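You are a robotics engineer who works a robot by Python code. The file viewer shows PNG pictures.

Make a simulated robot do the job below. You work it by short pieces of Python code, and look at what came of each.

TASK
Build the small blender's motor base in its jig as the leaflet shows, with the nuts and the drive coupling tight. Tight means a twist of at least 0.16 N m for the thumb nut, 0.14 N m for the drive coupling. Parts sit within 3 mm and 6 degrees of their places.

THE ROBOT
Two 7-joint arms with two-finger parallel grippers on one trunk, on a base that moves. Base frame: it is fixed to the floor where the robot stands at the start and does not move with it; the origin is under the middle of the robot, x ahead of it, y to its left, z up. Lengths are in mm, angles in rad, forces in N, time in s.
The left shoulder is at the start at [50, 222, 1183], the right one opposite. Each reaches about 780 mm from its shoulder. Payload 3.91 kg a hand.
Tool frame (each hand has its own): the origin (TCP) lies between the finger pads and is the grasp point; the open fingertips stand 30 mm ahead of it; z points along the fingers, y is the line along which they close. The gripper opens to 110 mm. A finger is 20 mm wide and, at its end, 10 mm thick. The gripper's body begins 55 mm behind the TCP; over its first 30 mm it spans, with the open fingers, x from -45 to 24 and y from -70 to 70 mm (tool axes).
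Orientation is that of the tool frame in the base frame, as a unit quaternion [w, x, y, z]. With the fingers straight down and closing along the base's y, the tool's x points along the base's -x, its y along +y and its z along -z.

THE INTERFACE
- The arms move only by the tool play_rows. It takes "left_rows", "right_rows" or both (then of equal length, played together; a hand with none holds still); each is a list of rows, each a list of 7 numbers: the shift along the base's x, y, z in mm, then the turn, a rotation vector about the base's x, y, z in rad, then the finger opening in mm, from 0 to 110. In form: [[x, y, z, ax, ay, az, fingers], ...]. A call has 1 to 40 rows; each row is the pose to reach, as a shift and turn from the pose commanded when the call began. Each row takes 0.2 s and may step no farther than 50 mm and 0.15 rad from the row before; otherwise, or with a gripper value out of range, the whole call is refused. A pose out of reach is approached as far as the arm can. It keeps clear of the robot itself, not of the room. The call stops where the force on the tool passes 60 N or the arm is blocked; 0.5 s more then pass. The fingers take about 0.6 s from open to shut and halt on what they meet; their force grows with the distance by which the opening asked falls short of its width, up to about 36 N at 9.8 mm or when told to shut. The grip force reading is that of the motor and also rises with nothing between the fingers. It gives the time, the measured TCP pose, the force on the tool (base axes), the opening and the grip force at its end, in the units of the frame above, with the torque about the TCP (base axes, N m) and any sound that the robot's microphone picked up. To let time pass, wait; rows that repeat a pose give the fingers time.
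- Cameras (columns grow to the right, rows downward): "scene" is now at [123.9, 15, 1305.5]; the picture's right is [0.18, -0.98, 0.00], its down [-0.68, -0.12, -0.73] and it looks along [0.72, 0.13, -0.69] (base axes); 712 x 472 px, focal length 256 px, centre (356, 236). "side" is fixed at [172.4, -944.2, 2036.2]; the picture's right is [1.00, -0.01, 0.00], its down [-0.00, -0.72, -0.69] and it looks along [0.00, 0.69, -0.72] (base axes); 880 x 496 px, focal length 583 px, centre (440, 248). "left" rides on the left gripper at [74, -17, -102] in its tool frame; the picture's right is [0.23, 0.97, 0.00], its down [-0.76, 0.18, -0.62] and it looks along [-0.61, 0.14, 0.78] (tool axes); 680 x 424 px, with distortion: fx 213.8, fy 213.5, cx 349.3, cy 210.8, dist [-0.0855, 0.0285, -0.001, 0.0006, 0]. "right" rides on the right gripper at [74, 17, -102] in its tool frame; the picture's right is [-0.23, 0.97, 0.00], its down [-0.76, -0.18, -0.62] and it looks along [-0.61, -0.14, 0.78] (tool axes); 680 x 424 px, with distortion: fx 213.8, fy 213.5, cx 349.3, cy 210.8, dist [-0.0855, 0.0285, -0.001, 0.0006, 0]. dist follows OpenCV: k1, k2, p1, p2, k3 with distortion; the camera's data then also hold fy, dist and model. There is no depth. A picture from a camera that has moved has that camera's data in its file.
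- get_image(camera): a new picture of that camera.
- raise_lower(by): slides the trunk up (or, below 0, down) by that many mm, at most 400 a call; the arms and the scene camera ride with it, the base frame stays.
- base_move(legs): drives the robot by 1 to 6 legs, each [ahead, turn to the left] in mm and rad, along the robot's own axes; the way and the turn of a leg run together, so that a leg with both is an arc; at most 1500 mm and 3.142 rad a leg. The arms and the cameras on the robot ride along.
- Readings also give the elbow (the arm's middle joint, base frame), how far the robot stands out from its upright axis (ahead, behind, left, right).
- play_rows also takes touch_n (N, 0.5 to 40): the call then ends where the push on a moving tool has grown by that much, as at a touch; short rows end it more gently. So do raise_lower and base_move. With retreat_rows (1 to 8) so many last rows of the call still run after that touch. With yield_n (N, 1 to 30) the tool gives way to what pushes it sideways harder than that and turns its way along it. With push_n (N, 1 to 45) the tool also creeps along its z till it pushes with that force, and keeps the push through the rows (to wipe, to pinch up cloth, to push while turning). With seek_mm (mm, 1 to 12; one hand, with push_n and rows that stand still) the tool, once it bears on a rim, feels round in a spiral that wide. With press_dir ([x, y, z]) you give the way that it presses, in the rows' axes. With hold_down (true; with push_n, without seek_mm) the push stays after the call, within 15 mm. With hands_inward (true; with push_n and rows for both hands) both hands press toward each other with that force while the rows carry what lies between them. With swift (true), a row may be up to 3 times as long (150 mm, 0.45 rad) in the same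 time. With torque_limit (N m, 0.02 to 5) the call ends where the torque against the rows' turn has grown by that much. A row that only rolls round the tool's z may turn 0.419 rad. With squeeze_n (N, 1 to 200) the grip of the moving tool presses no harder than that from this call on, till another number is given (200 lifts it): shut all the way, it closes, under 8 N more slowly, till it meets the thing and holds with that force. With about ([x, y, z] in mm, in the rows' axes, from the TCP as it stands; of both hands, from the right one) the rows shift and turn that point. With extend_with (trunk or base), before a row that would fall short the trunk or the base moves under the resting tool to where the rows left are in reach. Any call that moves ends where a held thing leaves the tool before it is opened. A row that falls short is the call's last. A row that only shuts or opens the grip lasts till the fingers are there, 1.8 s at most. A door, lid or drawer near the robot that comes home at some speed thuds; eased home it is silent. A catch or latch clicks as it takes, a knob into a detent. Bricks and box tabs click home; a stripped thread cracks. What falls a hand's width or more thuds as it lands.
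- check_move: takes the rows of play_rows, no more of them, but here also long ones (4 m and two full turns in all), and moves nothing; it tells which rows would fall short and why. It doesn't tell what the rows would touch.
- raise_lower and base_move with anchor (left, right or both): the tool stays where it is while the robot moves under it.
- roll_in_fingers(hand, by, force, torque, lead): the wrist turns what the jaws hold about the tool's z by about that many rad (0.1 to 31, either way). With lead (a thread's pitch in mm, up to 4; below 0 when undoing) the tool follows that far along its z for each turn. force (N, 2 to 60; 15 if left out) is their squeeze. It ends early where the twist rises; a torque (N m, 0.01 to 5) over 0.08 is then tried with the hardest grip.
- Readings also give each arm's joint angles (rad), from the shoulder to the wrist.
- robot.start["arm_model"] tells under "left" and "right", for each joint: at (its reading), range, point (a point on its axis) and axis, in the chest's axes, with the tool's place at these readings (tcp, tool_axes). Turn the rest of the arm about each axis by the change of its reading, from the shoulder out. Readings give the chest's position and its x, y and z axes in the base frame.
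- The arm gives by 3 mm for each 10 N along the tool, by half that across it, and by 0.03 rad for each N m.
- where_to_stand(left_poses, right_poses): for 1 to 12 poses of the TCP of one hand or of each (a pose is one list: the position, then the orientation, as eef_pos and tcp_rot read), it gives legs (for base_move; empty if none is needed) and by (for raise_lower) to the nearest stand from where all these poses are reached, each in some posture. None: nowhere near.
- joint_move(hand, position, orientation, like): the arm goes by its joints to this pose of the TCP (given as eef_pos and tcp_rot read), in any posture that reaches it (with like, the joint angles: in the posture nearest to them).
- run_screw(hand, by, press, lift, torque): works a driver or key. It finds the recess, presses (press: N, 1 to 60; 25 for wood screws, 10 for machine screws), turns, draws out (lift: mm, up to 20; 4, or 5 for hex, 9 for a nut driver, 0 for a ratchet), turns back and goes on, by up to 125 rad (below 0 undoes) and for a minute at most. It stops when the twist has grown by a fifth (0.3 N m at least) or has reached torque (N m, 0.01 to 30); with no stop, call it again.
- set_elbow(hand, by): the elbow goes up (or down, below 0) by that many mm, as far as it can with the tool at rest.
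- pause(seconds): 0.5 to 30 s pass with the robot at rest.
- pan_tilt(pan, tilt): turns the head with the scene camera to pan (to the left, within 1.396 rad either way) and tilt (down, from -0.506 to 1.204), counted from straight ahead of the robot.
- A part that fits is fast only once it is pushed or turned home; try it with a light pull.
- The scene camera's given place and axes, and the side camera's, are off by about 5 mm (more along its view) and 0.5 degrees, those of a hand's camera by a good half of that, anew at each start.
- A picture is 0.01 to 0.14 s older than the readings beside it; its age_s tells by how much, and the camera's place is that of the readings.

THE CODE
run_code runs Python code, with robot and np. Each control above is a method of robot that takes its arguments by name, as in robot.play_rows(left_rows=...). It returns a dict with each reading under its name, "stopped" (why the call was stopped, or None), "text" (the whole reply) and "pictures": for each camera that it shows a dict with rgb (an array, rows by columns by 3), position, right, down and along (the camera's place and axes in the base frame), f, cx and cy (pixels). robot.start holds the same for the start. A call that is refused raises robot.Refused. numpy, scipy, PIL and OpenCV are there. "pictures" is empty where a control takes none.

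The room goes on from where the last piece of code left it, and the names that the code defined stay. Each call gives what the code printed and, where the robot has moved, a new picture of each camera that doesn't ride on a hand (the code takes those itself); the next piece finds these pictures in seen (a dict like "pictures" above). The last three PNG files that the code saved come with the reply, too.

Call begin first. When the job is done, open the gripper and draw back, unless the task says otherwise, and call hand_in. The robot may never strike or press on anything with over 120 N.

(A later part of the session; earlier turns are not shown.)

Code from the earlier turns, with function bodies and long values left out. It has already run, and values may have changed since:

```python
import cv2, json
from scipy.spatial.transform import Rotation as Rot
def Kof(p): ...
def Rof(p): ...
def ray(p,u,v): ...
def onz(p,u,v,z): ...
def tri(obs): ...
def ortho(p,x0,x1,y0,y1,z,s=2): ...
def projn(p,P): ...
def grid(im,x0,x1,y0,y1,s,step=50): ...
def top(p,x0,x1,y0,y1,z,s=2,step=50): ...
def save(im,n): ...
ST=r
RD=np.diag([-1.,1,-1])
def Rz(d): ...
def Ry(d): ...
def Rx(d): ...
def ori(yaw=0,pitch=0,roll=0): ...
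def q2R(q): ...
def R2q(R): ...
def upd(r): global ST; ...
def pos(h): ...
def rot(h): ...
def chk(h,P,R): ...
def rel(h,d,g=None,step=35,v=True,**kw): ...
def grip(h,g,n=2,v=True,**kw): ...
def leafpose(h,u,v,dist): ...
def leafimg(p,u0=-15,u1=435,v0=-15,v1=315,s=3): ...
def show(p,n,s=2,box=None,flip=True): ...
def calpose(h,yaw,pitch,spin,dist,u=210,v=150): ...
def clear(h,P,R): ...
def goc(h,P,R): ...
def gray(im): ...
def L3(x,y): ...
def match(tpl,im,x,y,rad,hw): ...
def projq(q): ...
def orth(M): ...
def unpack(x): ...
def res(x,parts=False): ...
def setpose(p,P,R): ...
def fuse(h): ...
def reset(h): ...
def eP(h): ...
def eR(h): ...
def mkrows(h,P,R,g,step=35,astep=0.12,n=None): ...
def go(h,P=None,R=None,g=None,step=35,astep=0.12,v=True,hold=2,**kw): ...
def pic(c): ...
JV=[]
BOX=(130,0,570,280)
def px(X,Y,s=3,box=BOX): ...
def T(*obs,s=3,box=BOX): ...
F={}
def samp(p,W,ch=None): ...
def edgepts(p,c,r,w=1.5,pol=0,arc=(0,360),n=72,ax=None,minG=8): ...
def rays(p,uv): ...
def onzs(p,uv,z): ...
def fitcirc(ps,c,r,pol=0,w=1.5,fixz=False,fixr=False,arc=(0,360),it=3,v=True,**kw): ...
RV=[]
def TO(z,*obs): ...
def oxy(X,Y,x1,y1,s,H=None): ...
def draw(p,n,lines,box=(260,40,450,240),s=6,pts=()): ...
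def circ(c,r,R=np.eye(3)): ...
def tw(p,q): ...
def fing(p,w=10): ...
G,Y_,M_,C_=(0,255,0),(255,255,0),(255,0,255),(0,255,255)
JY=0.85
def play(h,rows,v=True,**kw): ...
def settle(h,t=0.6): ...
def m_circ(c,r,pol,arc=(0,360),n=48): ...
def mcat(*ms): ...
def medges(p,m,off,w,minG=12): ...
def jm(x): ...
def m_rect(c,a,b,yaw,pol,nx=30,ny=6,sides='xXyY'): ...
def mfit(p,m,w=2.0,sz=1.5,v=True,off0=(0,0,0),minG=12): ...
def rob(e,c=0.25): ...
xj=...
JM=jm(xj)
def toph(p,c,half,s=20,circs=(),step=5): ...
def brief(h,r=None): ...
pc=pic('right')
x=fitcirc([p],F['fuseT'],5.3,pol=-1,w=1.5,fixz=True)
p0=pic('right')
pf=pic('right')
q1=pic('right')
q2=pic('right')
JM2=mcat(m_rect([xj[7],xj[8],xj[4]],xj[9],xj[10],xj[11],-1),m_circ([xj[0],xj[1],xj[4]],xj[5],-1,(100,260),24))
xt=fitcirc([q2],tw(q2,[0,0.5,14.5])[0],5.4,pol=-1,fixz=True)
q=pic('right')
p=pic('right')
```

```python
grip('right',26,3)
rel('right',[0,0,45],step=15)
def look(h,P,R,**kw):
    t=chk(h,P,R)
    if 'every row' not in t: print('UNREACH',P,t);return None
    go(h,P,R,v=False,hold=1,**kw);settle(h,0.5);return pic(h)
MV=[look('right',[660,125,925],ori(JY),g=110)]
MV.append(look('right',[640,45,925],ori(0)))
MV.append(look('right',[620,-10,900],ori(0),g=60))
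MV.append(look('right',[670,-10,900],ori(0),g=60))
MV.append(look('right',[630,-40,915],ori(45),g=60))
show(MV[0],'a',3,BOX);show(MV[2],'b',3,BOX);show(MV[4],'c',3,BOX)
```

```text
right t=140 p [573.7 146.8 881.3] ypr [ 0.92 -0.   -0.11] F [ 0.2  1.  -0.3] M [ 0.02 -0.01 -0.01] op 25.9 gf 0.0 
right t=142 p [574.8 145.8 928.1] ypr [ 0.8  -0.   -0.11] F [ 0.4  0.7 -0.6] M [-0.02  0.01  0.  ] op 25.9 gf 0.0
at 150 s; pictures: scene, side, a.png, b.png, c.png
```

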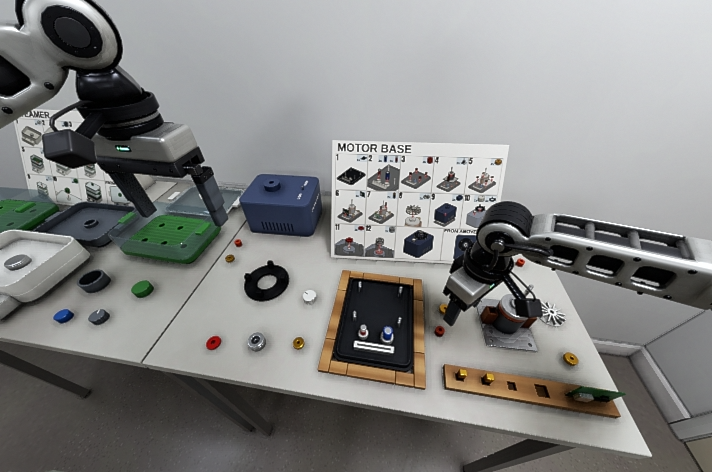

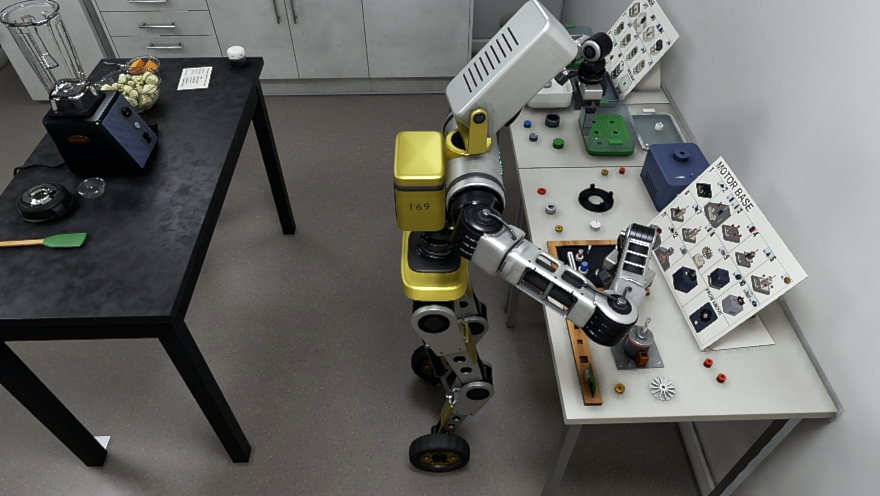

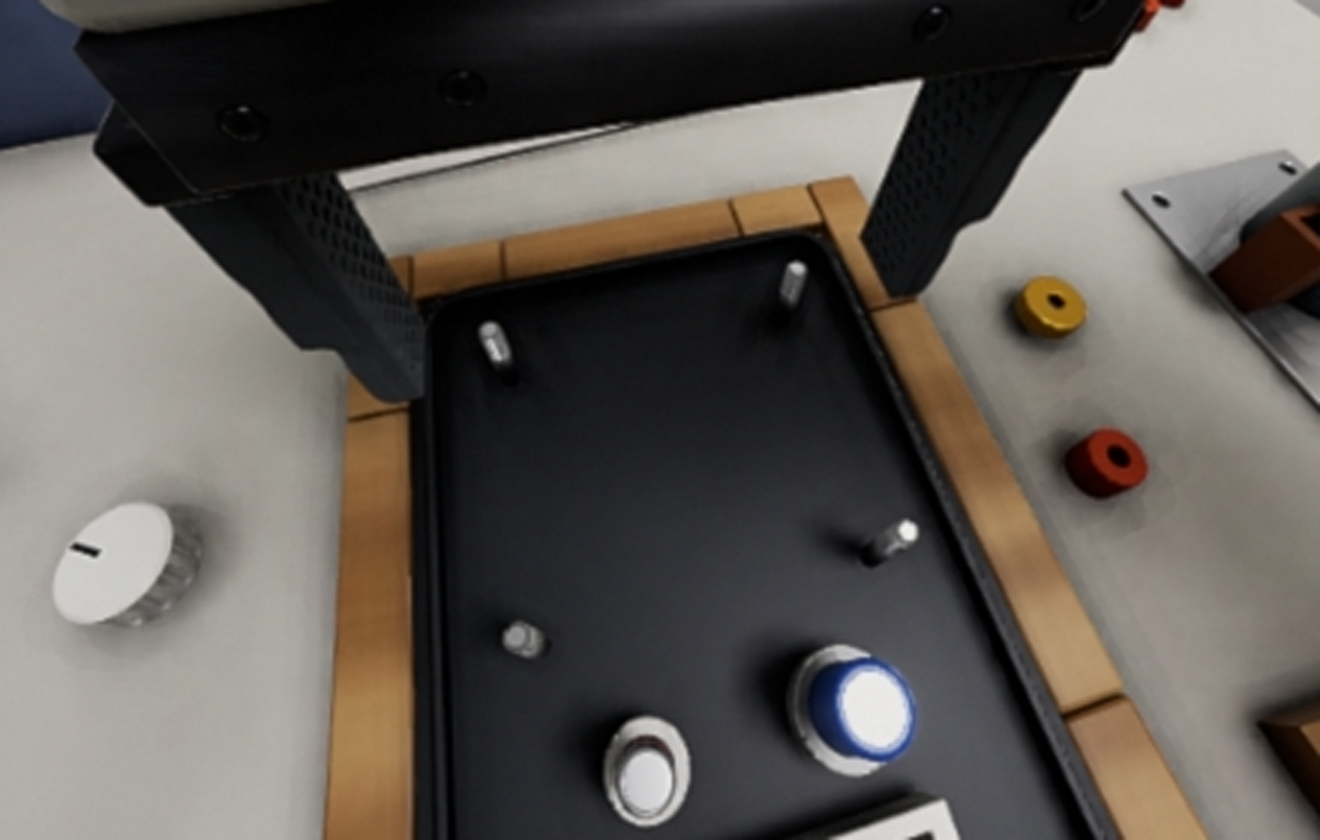

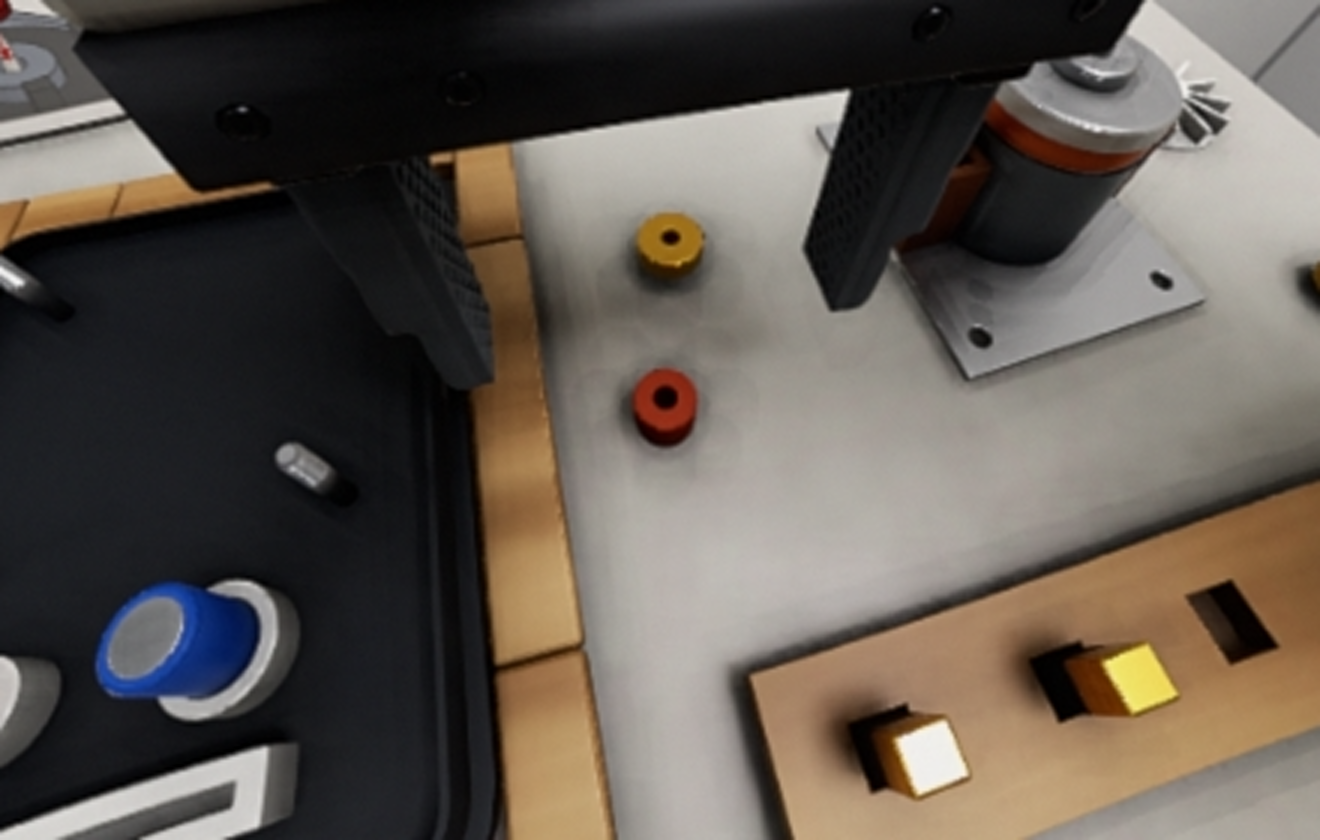

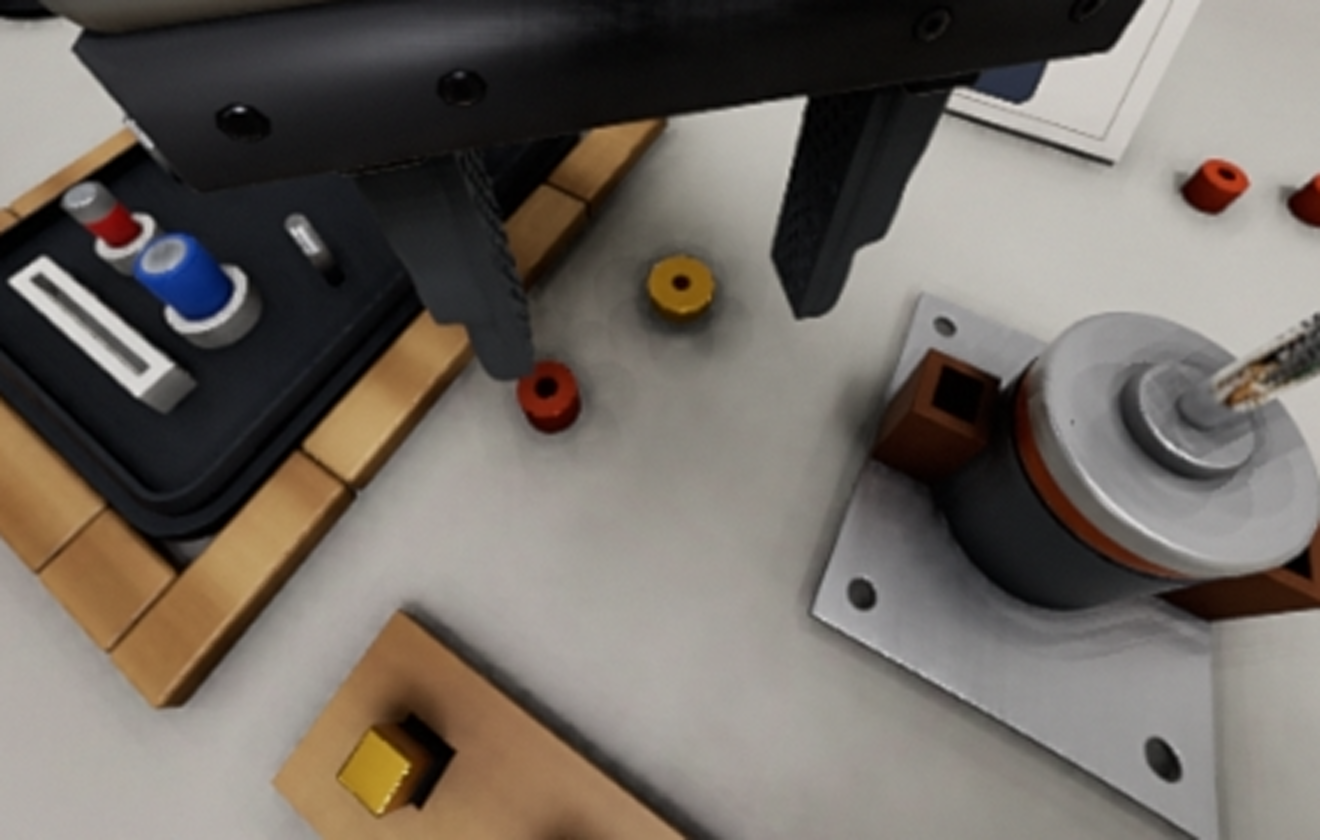

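```python
a,b,c=MV[0],MV[2],MV[4];j0,j1,j3=JV[0],JV[1],JV[3]
for n,o in dict(m1=[(a,1119,456),(b,666,397),(c,546,386),(j0,994,436),(j1,1013,277)],n1=[(a,1055,300),(b,671,237),(c,681,282),(j0,955,305)],
 hFL=[(b,980,336),(c,861,593),(j0,1197,384),(j1,1221,241),(RV[1],532,251)],hFR=[(b,1161,280),(c,1163,759),(RV[1],711,211),(RV[3],462,217)],hBL=[(a,1161,200),(c,944,325),(j0,1061,215)],hBR=[(a,1288,167),(j0,1176,184)],
 cFL=[(b,968,378),(c,811,613),(j0,1194,414),(RV[1],510,281)],
 sFL=[(a,517,633),(j0,482,573),(j1,467,370),(j3,593,314)],sFR=[(a,907,531),(b,289,455),(c,295,222),(j0,797,493),(j1,807,297),(j3,873,585)],sBL=[(a,490,330),(j0,466,334),(j1,455,159),(j3,772,170)],sBR=[(a,796,270),(j0,721,282),(j1,724,114),(j3,1037,355)],
 sFRb=[(a,872,552),(b,345,492),(c,332,275)],hold=[(c,958,395),(j0,1180,240),(j1,1203,92)]).items():
    F[n],e=T(*o);print(n,F[n],e)
x=fitcirc(MV[:4],F['m1'],3.3,pol=0,w=1.2);x=fitcirc(MV[1:4],x[:3],8,w=1.5,arc=(-70,70),fixz=True)
x=fitcirc(MV,F['n1'],2.5,pol=1,w=1.2);x=fitcirc(MV,x[:3],10,w=1.5,arc=(-70,70),fixz=True)
save(np.hstack([toph(q,F['m1'],18,10) for q in MV[1:]]),'a')
save(np.hstack([toph(q,F['n1'],18,10) for q in MV[1:]]),'b')
save(np.vstack([np.hstack([toph(q,F[k],10,12) for q in (MV[0],MV[1],JV[2],JV[3],JV[4])]) for k in('sFL','sFR','sBL','sBR')]),'c')
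```

```text
m1 [612.38  -9.73 833.71] [0.56 0.03 0.46 0.46 0.48]
n1 [667.8  -24.51 830.73] [0.26 0.26 0.22 0.27]
hFL [ 613.46 -114.13  821.68] [0.31 0.16 0.95 0.94 2.03]
hFR [ 617.57 -189.34  823.31] [1.46 0.27 1.14 0.81]
hBL [ 705.04 -108.52  822.89] [0.27 0.2  0.45]
hBR [ 706.94 -178.73  826.72] [0.42 0.42]
cFL [ 602.61 -104.26  820.31] [1.13 0.54 0.47 1.52]
sFL [603.9  169.71 864.58] [0.57 0.42 0.55 0.43]
sFR [604.79  76.74 865.22] [0.27 0.26 0.41 0.37 0.19 0.48]
sBL [680.34 170.68 864.65] [0.33 0.41 0.35 0.22]
sBR [681.67  78.02 864.72] [0.39 0.27 0.25 0.7 ]
sFRb [604.63  76.59 835.14] [0.54 0.26 0.53]
hold [ 658.47 -112.31  861.92] [0.56 0.74 1.28]
circ [612.1   -9.24 834.85   3.43] n [72, 42, 72, 72] mad 0.19
circ [612.18  -9.21 834.85   8.56] n [19, 72, 72] mad 0.20
circ [667.47 -24.41 831.13   3.1 ] n [72, 39, 72, 69, 72] mad 0.20
circ [667.6  -24.24 831.13  10.79] n [71, 25, 72, 72, 72] mad 0.20
at 150 s; pictures: a.png, b.png, c.png
```

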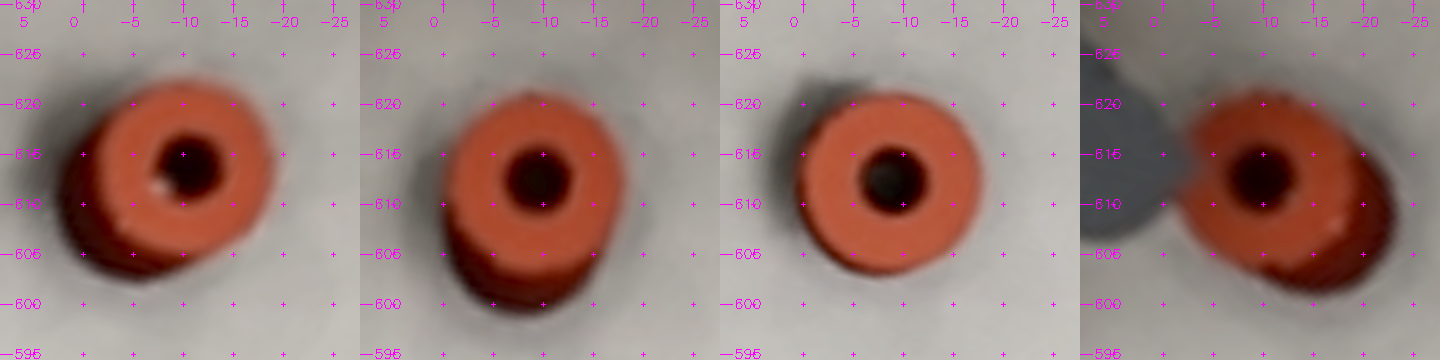

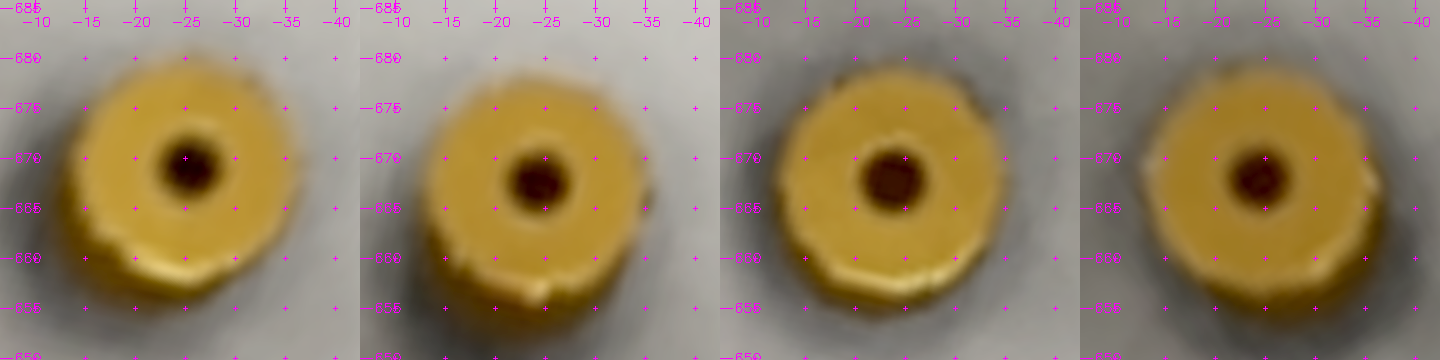

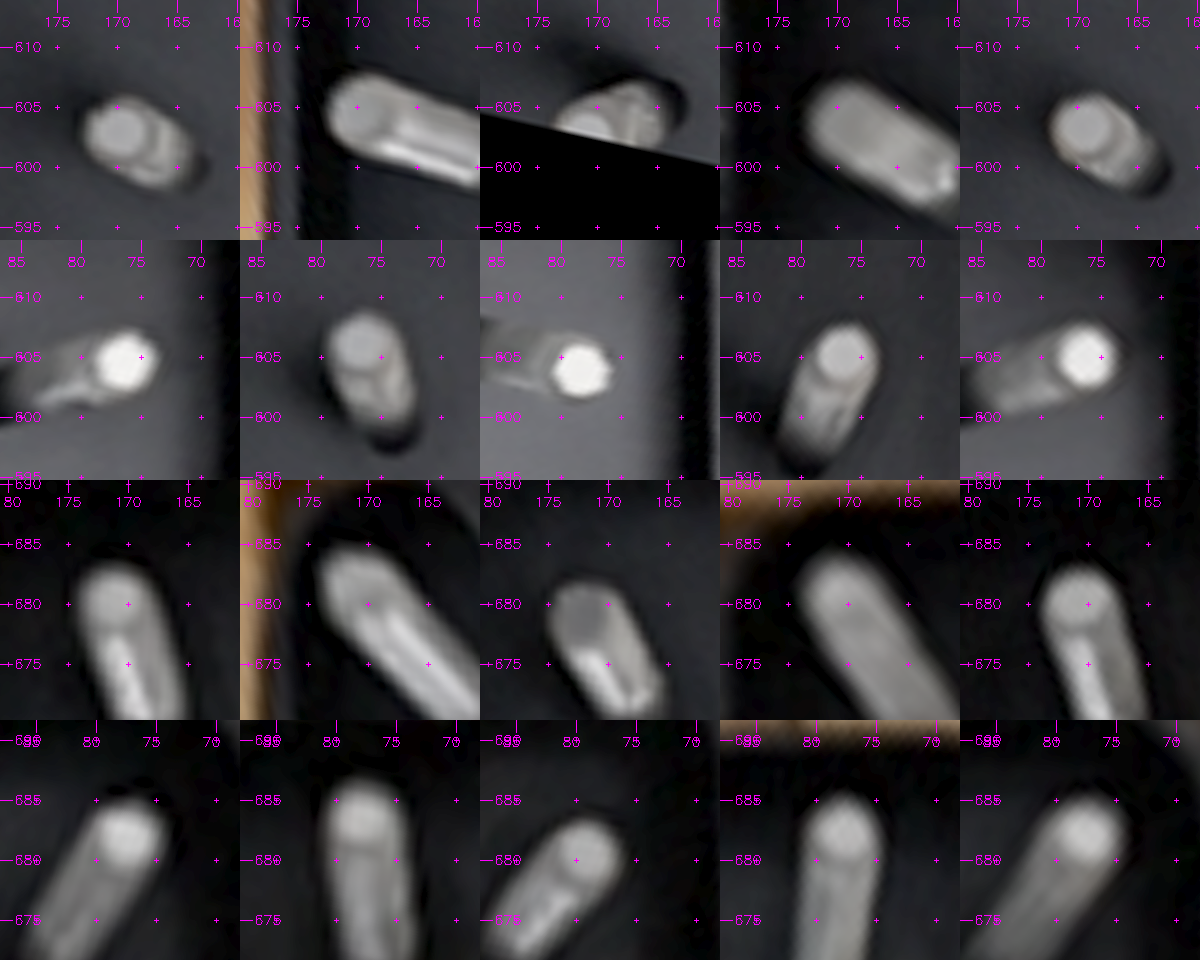

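```python
def bright(im,g=0.45): return (255*(im/255.)**g).astype(np.uint8)
for q in (MV[0],MV[1],MV[2],MV[3]): print(q['position'])
save(np.vstack([grid(bright(ortho(q,590,620,30,95,836,16)),590,620,30,95,16,5) for q in (MV[0],MV[1],MV[2])]),'a')
save(np.hstack([grid(bright(ortho(q,505,560,110,140,836,14)),505,560,110,140,14,5) for q in (JV[1],q2,pc)]),'b')
```

```text
[ 585.82  141.65 1029.62]
[ 565.07   62.71 1029.29]
[ 545.47    7.89 1004.82]
[ 595.97    7.51 1004.95]
at 150 s; pictures: a.png, b.png
```

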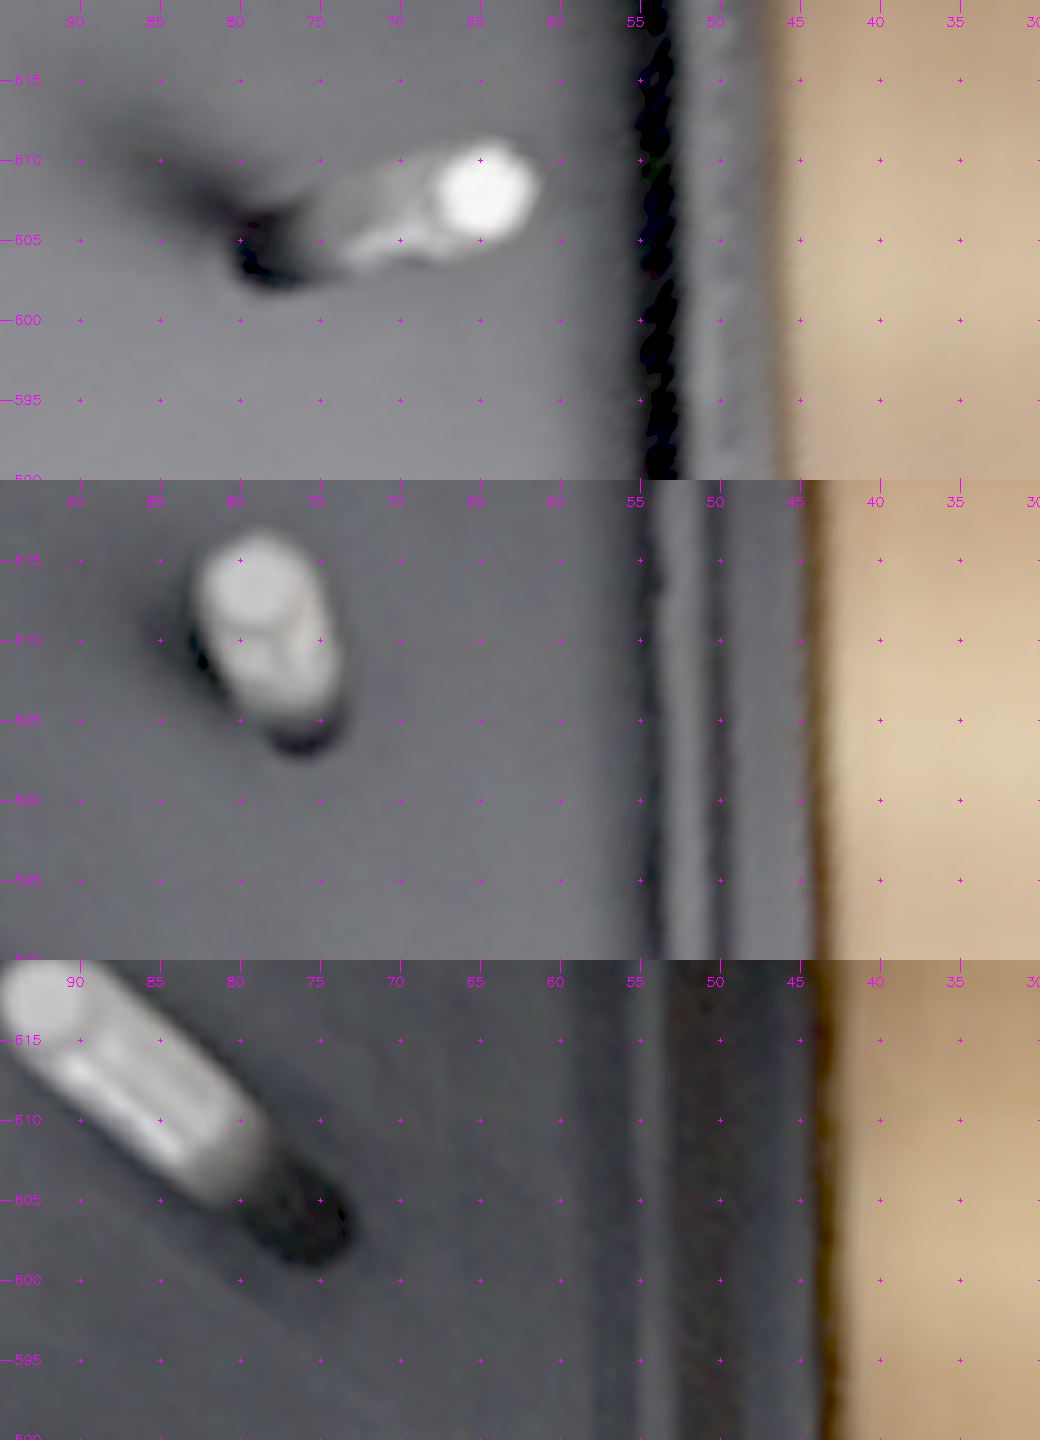

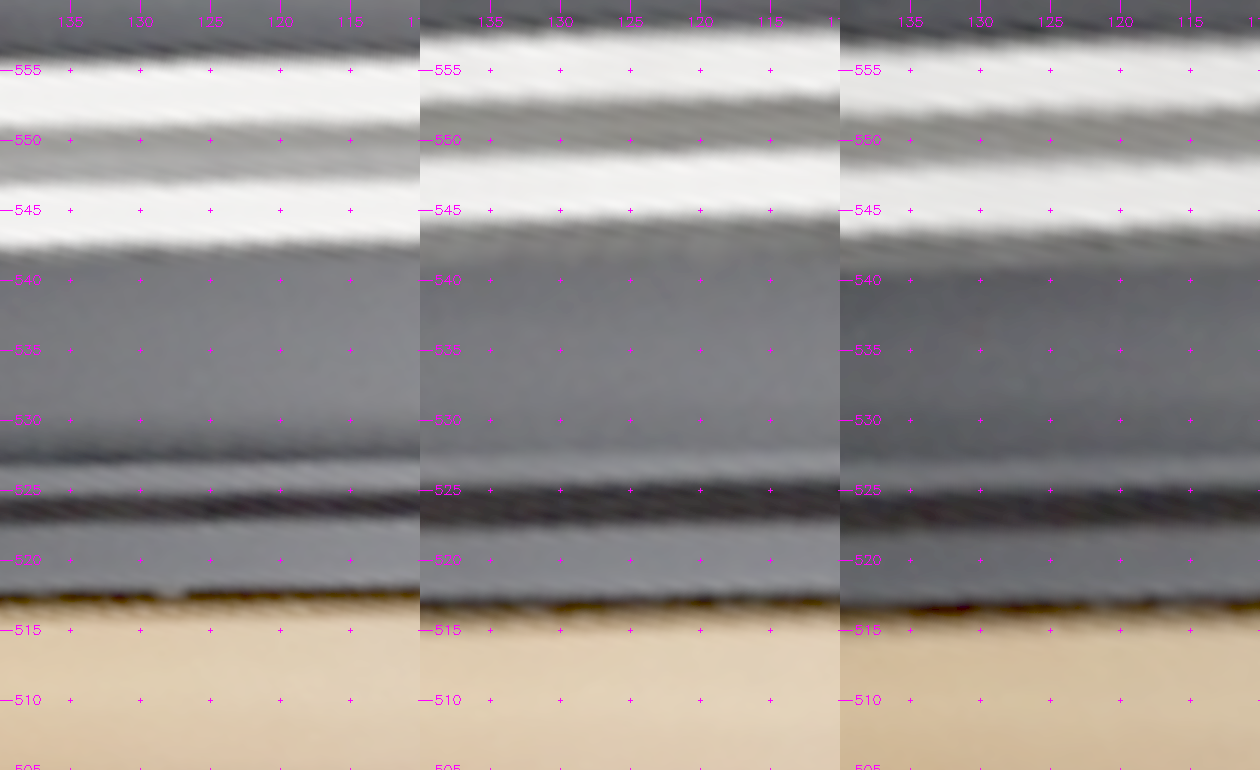

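```python
go('right',[612.1,-9.4,915],ori(JY),g=34,squeeze_n=200)
go('right',[612.1,-9.4,875],step=20);settle('right')
p=pic('right');x=fitcirc([p],[612.1,-9.3,834.85],3.43,w=1.5,fixz=True,pol=1)
go('right',[x[0],x[1],857],step=10);settle('right');print(eP('right'))
r=rel('right',[0,0,-11],step=0.7,touch_n=3);settle('right');brief('right')
p=pic('right');x=fitcirc([p],[612.1,-9.3,834.85],3.43,w=1.5,fixz=True,pol=1)
draw(p,'a',[],(290,60,440,220),5);
```

```text
right t=152 p [612.3 -10.6 916.5] ypr [ 0.69 -0.12 -0.11] F [-0.7  0.2  0.4] M [ 0.01  0.01 -0.02] op 34.3 gf 0.1 
right t=153 p [610.6  -9.2 874.1] ypr [ 0.92 -0.23  0.12] F [0.2 0.6 0.6] M [-0.03  0.01  0.  ] op 34.3 gf 0.1 
circ [612.1   -9.3  834.85   3.43] n [] mad 0.00
right t=155 p [613.1  -8.2 858.1] ypr [ 0.8  -0.23  0.12] F [ 0.1  0.6 -0.2] M [0.01 0.   0.01] op 34.3 gf 0.1 
[612.52  -8.83 857.51]
right t=159 p [612.1  -8.7 851. ] ypr [ 0.8  -0.23  0.  ] F [-0.1  0.2  1. ] M [-0.04  0.01 -0.02] op 34.3 gf 0.1 STOP stopped in row 15 (right hand): the force on the tool changed by as much as was asked; the commanded pose now lies on the row's line, as far
right t=160 p [612.2  -8.8 851. ] ypr [ 0.8  -0.23  0.12] F [-0.6  0.4  0.5] M [-0.03 -0.01  0.03] op 34.3 gf 0.0 
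circ [612.1   -9.3  834.85   3.43] n [] mad 0.00
at 160 s; pictures: scene, side, a.png
```

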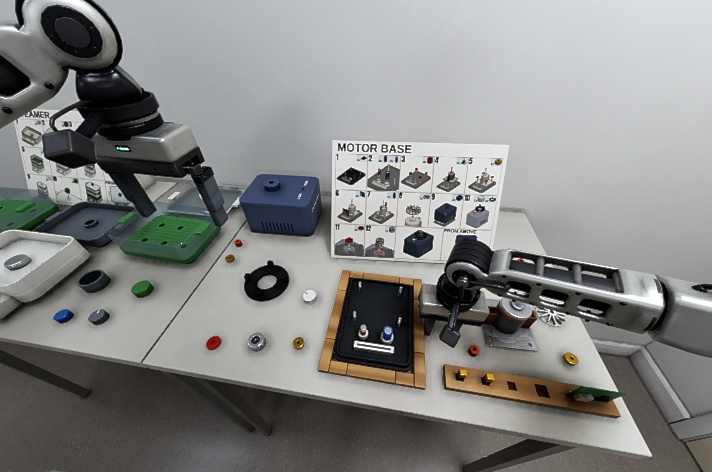

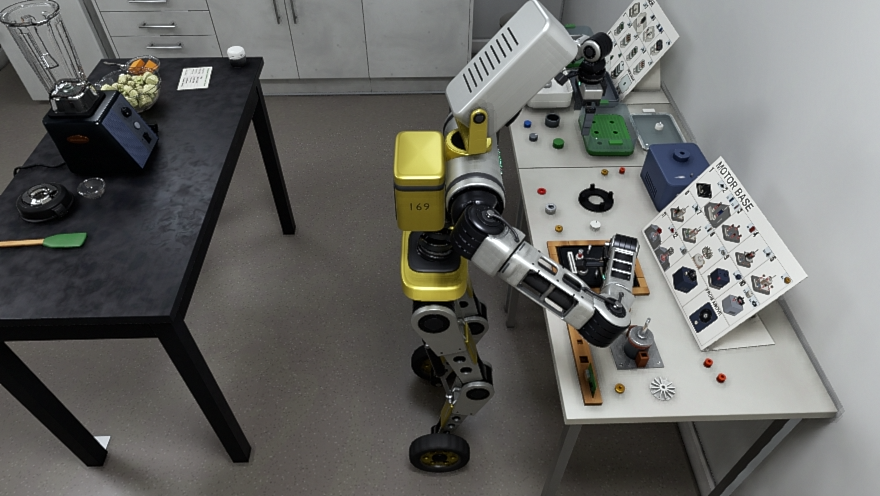

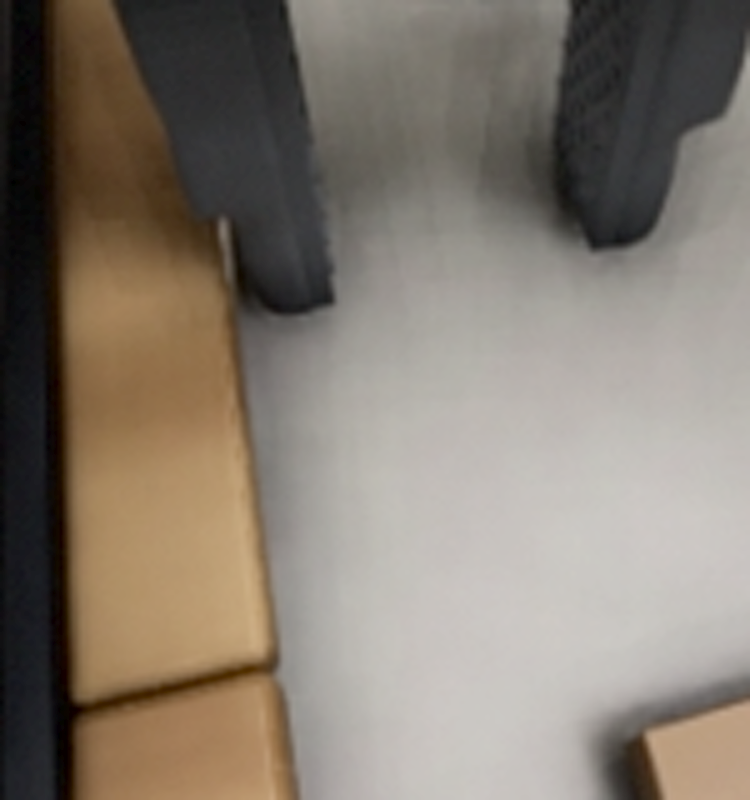

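```python
pp=p
rel('right',[0,0,60],step=15);settle('right')
p=pic('right');S=pic('scene')
show(pp,'a',3,BOX);show(p,'b',3,BOX);show(S,'c',5,(400,260,620,410),flip=False)
print(onz(S,474,350,828))
```

```text
right t=161 p [613.5  -8.4 909.8] ypr [ 0.8  -0.23  0.12] F [0.3 0.1 0.2] M [0.01 0.01 0.  ] op 34.3 gf 0.1 
[579.92 -76.13 828.  ]
at 162 s; pictures: scene, side, a.png, b.png, c.png
```

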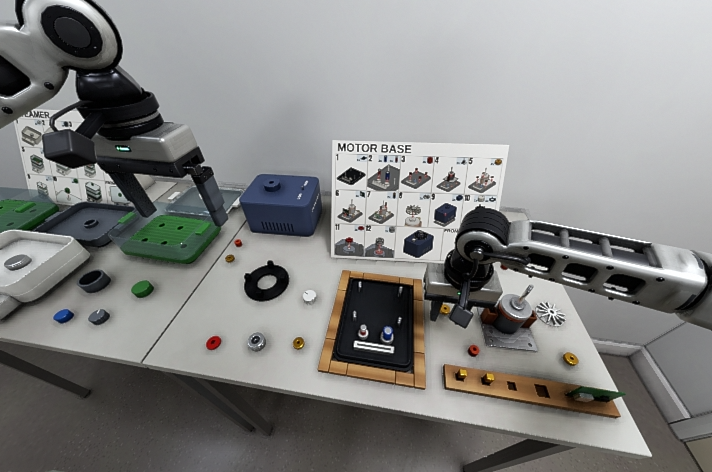

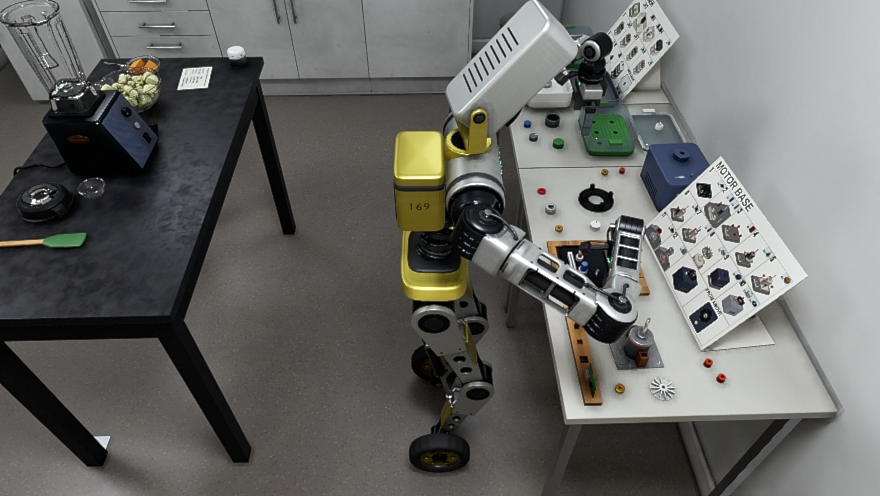

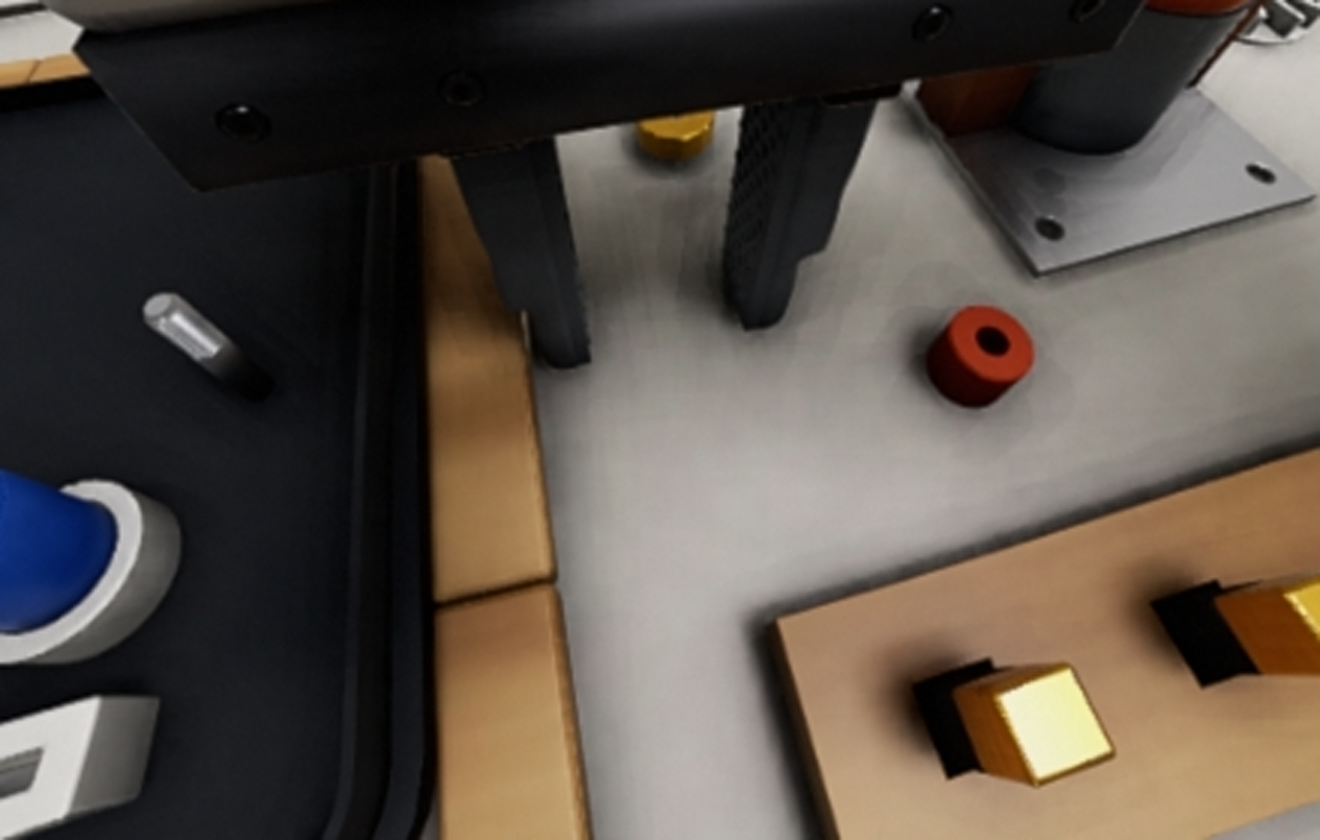

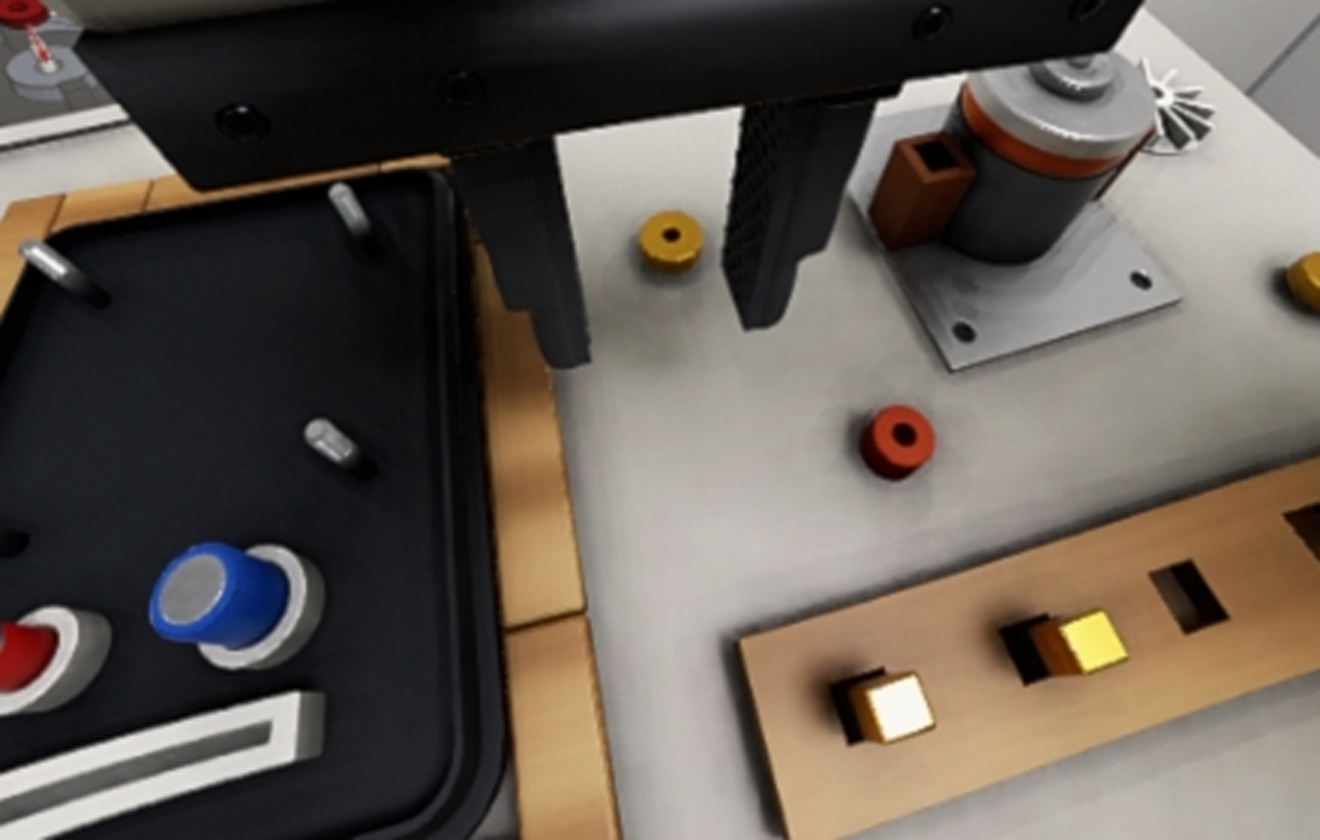

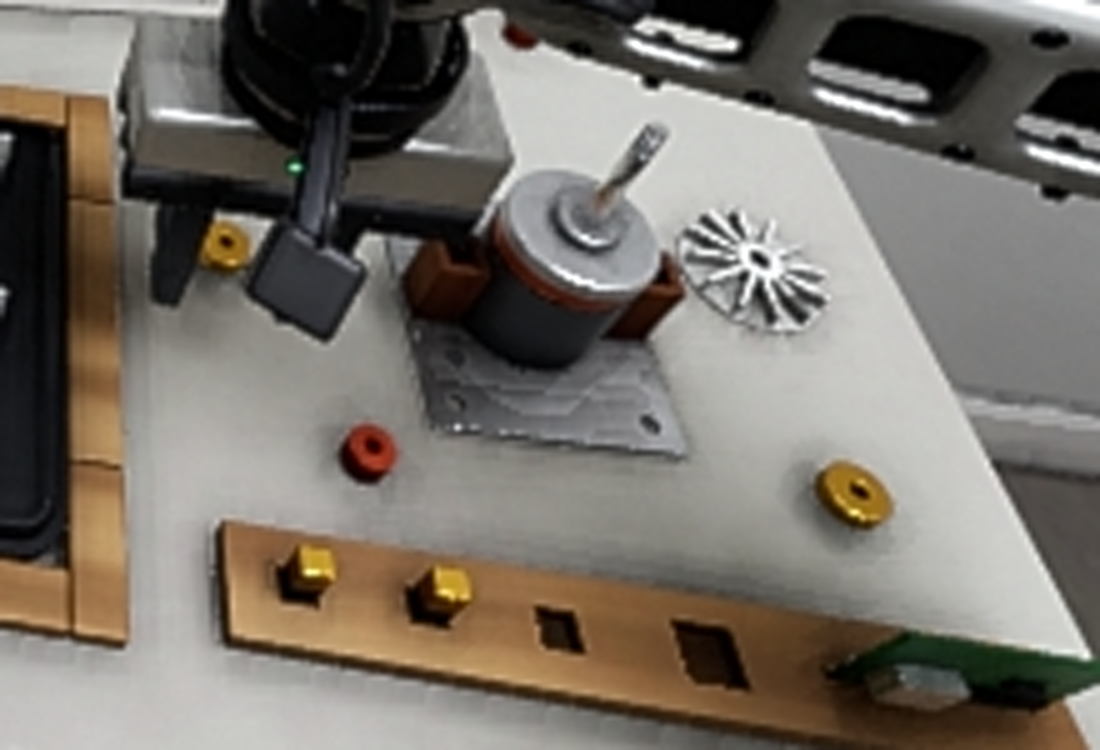

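```python
TZ=821.
def holeguess(p,c,rh,ro,half=12,chan=0):
    # dark hole inside a brighter ring, searched in the rectified picture
    s=4;H=half+ro+2
    im=ortho(p,c[0]-H,c[0]+H,c[1]-H,c[1]+H,c[2],s).astype(np.float32)[...,chan]
    n=int((rh+3.5)*s);yy,xx=np.mgrid[-n:n+1,-n:n+1];rr=np.hypot(xx,yy)/s
    t=np.clip((rr-rh)/0.8+0.5,0,1).astype(np.float32)
    cc=cv2.matchTemplate(im,t,cv2.TM_CCOEFF_NORMED);k=int((H-half)*s)-n
    sub=cc[k:cc.shape[0]-k,k:cc.shape[1]-k];_,m,_,(i,j)=cv2.minMaxLoc(sub)
    return np.array([c[0]+H-(j+k+n)/s,c[1]+H-(i+k+n)/s,c[2]]),m
def findhole(p,c,rh,ro,half=10,v=True):
    g,m=holeguess(p,c,rh,ro,half)
    x=fitcirc([p],g,rh,w=1.2,fixz=True,pol=0,minG=5,v=False)
    if v: print('hole',x,'score %.2f'%m)
    return x[:3],m
g=onz(p,*px(904,434),835);x,m=findhole(p,g,3.45,9)
q=look('right',[x[0],x[1],895],ori(-30));x,m=findhole(q,x,3.45,9)
assert m>0.7
q=look('right',[x[0],x[1],872],ori(-30));x,m=findhole(q,x,3.45,9)
assert m>0.7
q=look('right',[x[0],x[1],857],ori(-30),step=8);x,m=findhole(q,x,3.45,9);print(eP('right'))
draw(q,'a',[(circ(x,9),Y_)],(290,60,440,220),5);
```

```text
hole [582.99 -72.81 835.     3.41] score 0.96
hole [583.85 -72.82 835.     3.46] score 0.95
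hole [582.56 -73.22 835.     3.51] score 0.88
hole [582.95 -72.89 835.     3.51] score 0.90
[582.71 -72.93 857.08]
at 166 s; pictures: scene, side, a.png
```

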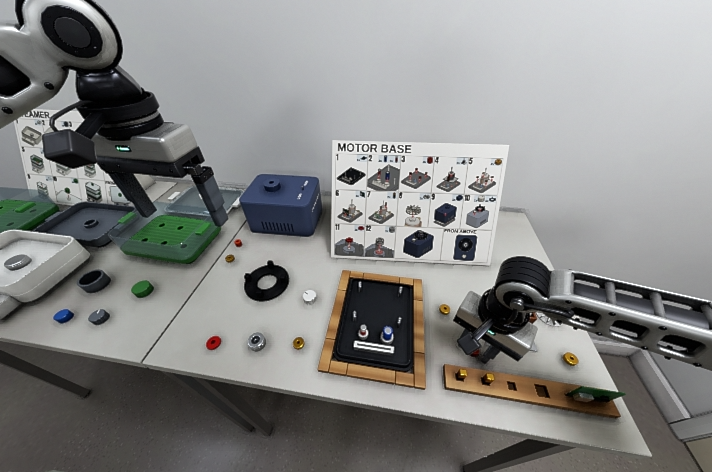

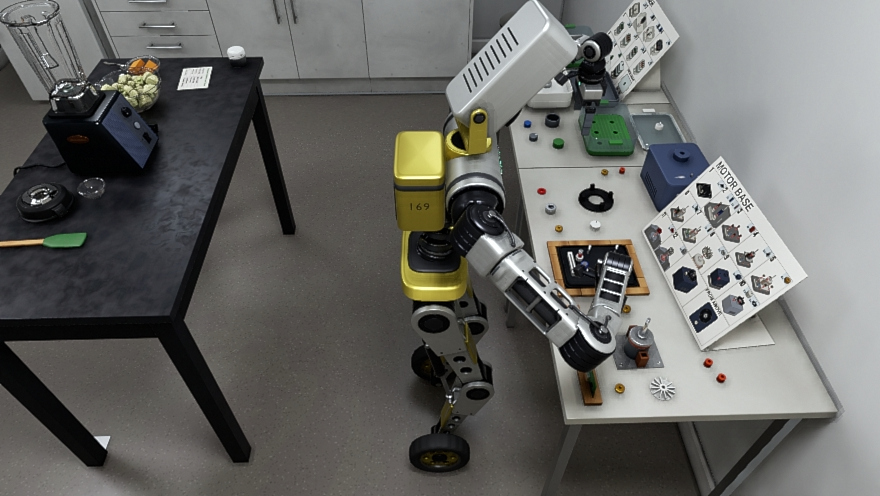

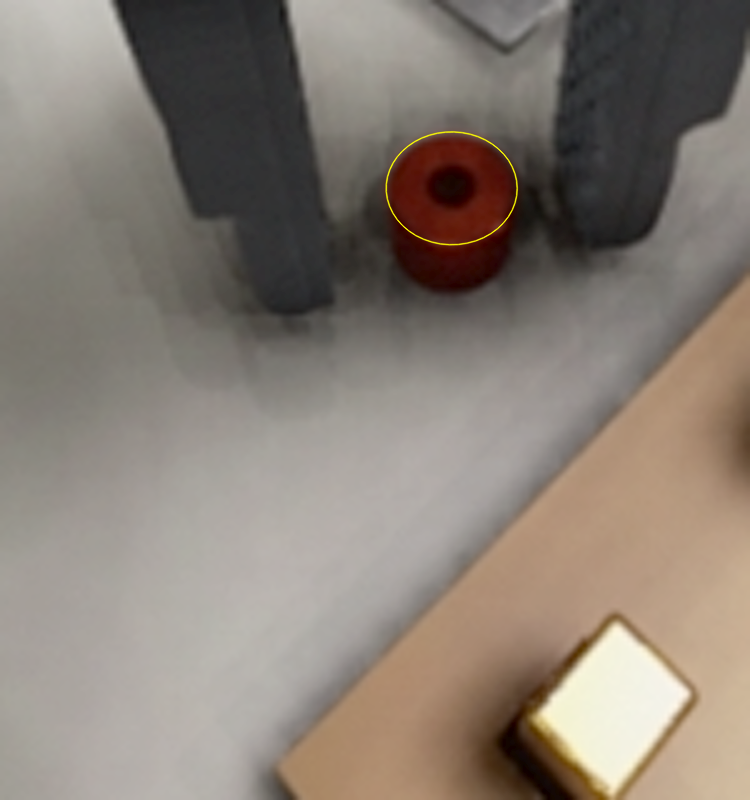

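```python
STUD={'FL':np.array([603.7,169.8,865.]),'FR':np.array([604.9,76.7,865.]),'BL':np.array([680.4,170.8,865.]),'BR':np.array([681.7,77.8,865.])}
def inhand(h,zt,rh,ro):
    settle(h,0.5);p=pic(h);x,m=findhole(p,tw(p,[0,0.3,zt])[0],rh,ro,half=4,v=False)
    t=p['R'].T@(x-p['tcp']);print('in hand',t,'score %.2f'%m);return t,p
def findstud(p,c,v=True):
    a=np.degrees(np.arctan2(c[1]-p['position'][1],c[0]-p['position'][0]))
    x=fitcirc([p],c,2.7,pol=-1,w=2.0,fixz=True,fixr=True,arc=(a-85,a+85),v=False)
    if v: print('stud',x[:3],'vs',c)
    return x[:3]
grip('right',0,2,squeeze_n=18)
rel('right',[0,0,70],step=12)
t,p1=inhand('right',22,3.45,9)
s_=STUD['FR'];q=look('right',[s_[0],s_[1],932],ori(JY));xs=findstud(q,s_);o=mfit(q,m_rect([xj[7],xj[8],xj[4]],xj[9],xj[10],xj[11],-1))
save(np.hstack([draw(p1,None,[],(310,80,410,220),6),draw(q,None,[(circ(xs,2.7),G)],(310,80,410,220),6)]),'a')
```

```text
right t=167 p [582.9 -72.5 857.4] ypr [-30.02  -0.     0.  ] F [ 0.1 -0.2 -0.1] M [-0.01  0.01  0.03] op 16.1 gf 17.9 
right t=169 p [582.8 -73.7 926.7] ypr [-30.02  -0.     0.  ] F [ 0.1 -0.3 -0.7] M [ 0.   -0.04 -0.02] op 16.1 gf 18.5 
in hand [-0.57  0.49 22.  ] score 0.57
stud [604.71  76.32 865.  ] vs [604.9  76.7 865. ]
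off [ 0.07 -0.67 -0.42] n 72 / 72 mad 0.09
at 172 s; pictures: scene, side, a.png
```

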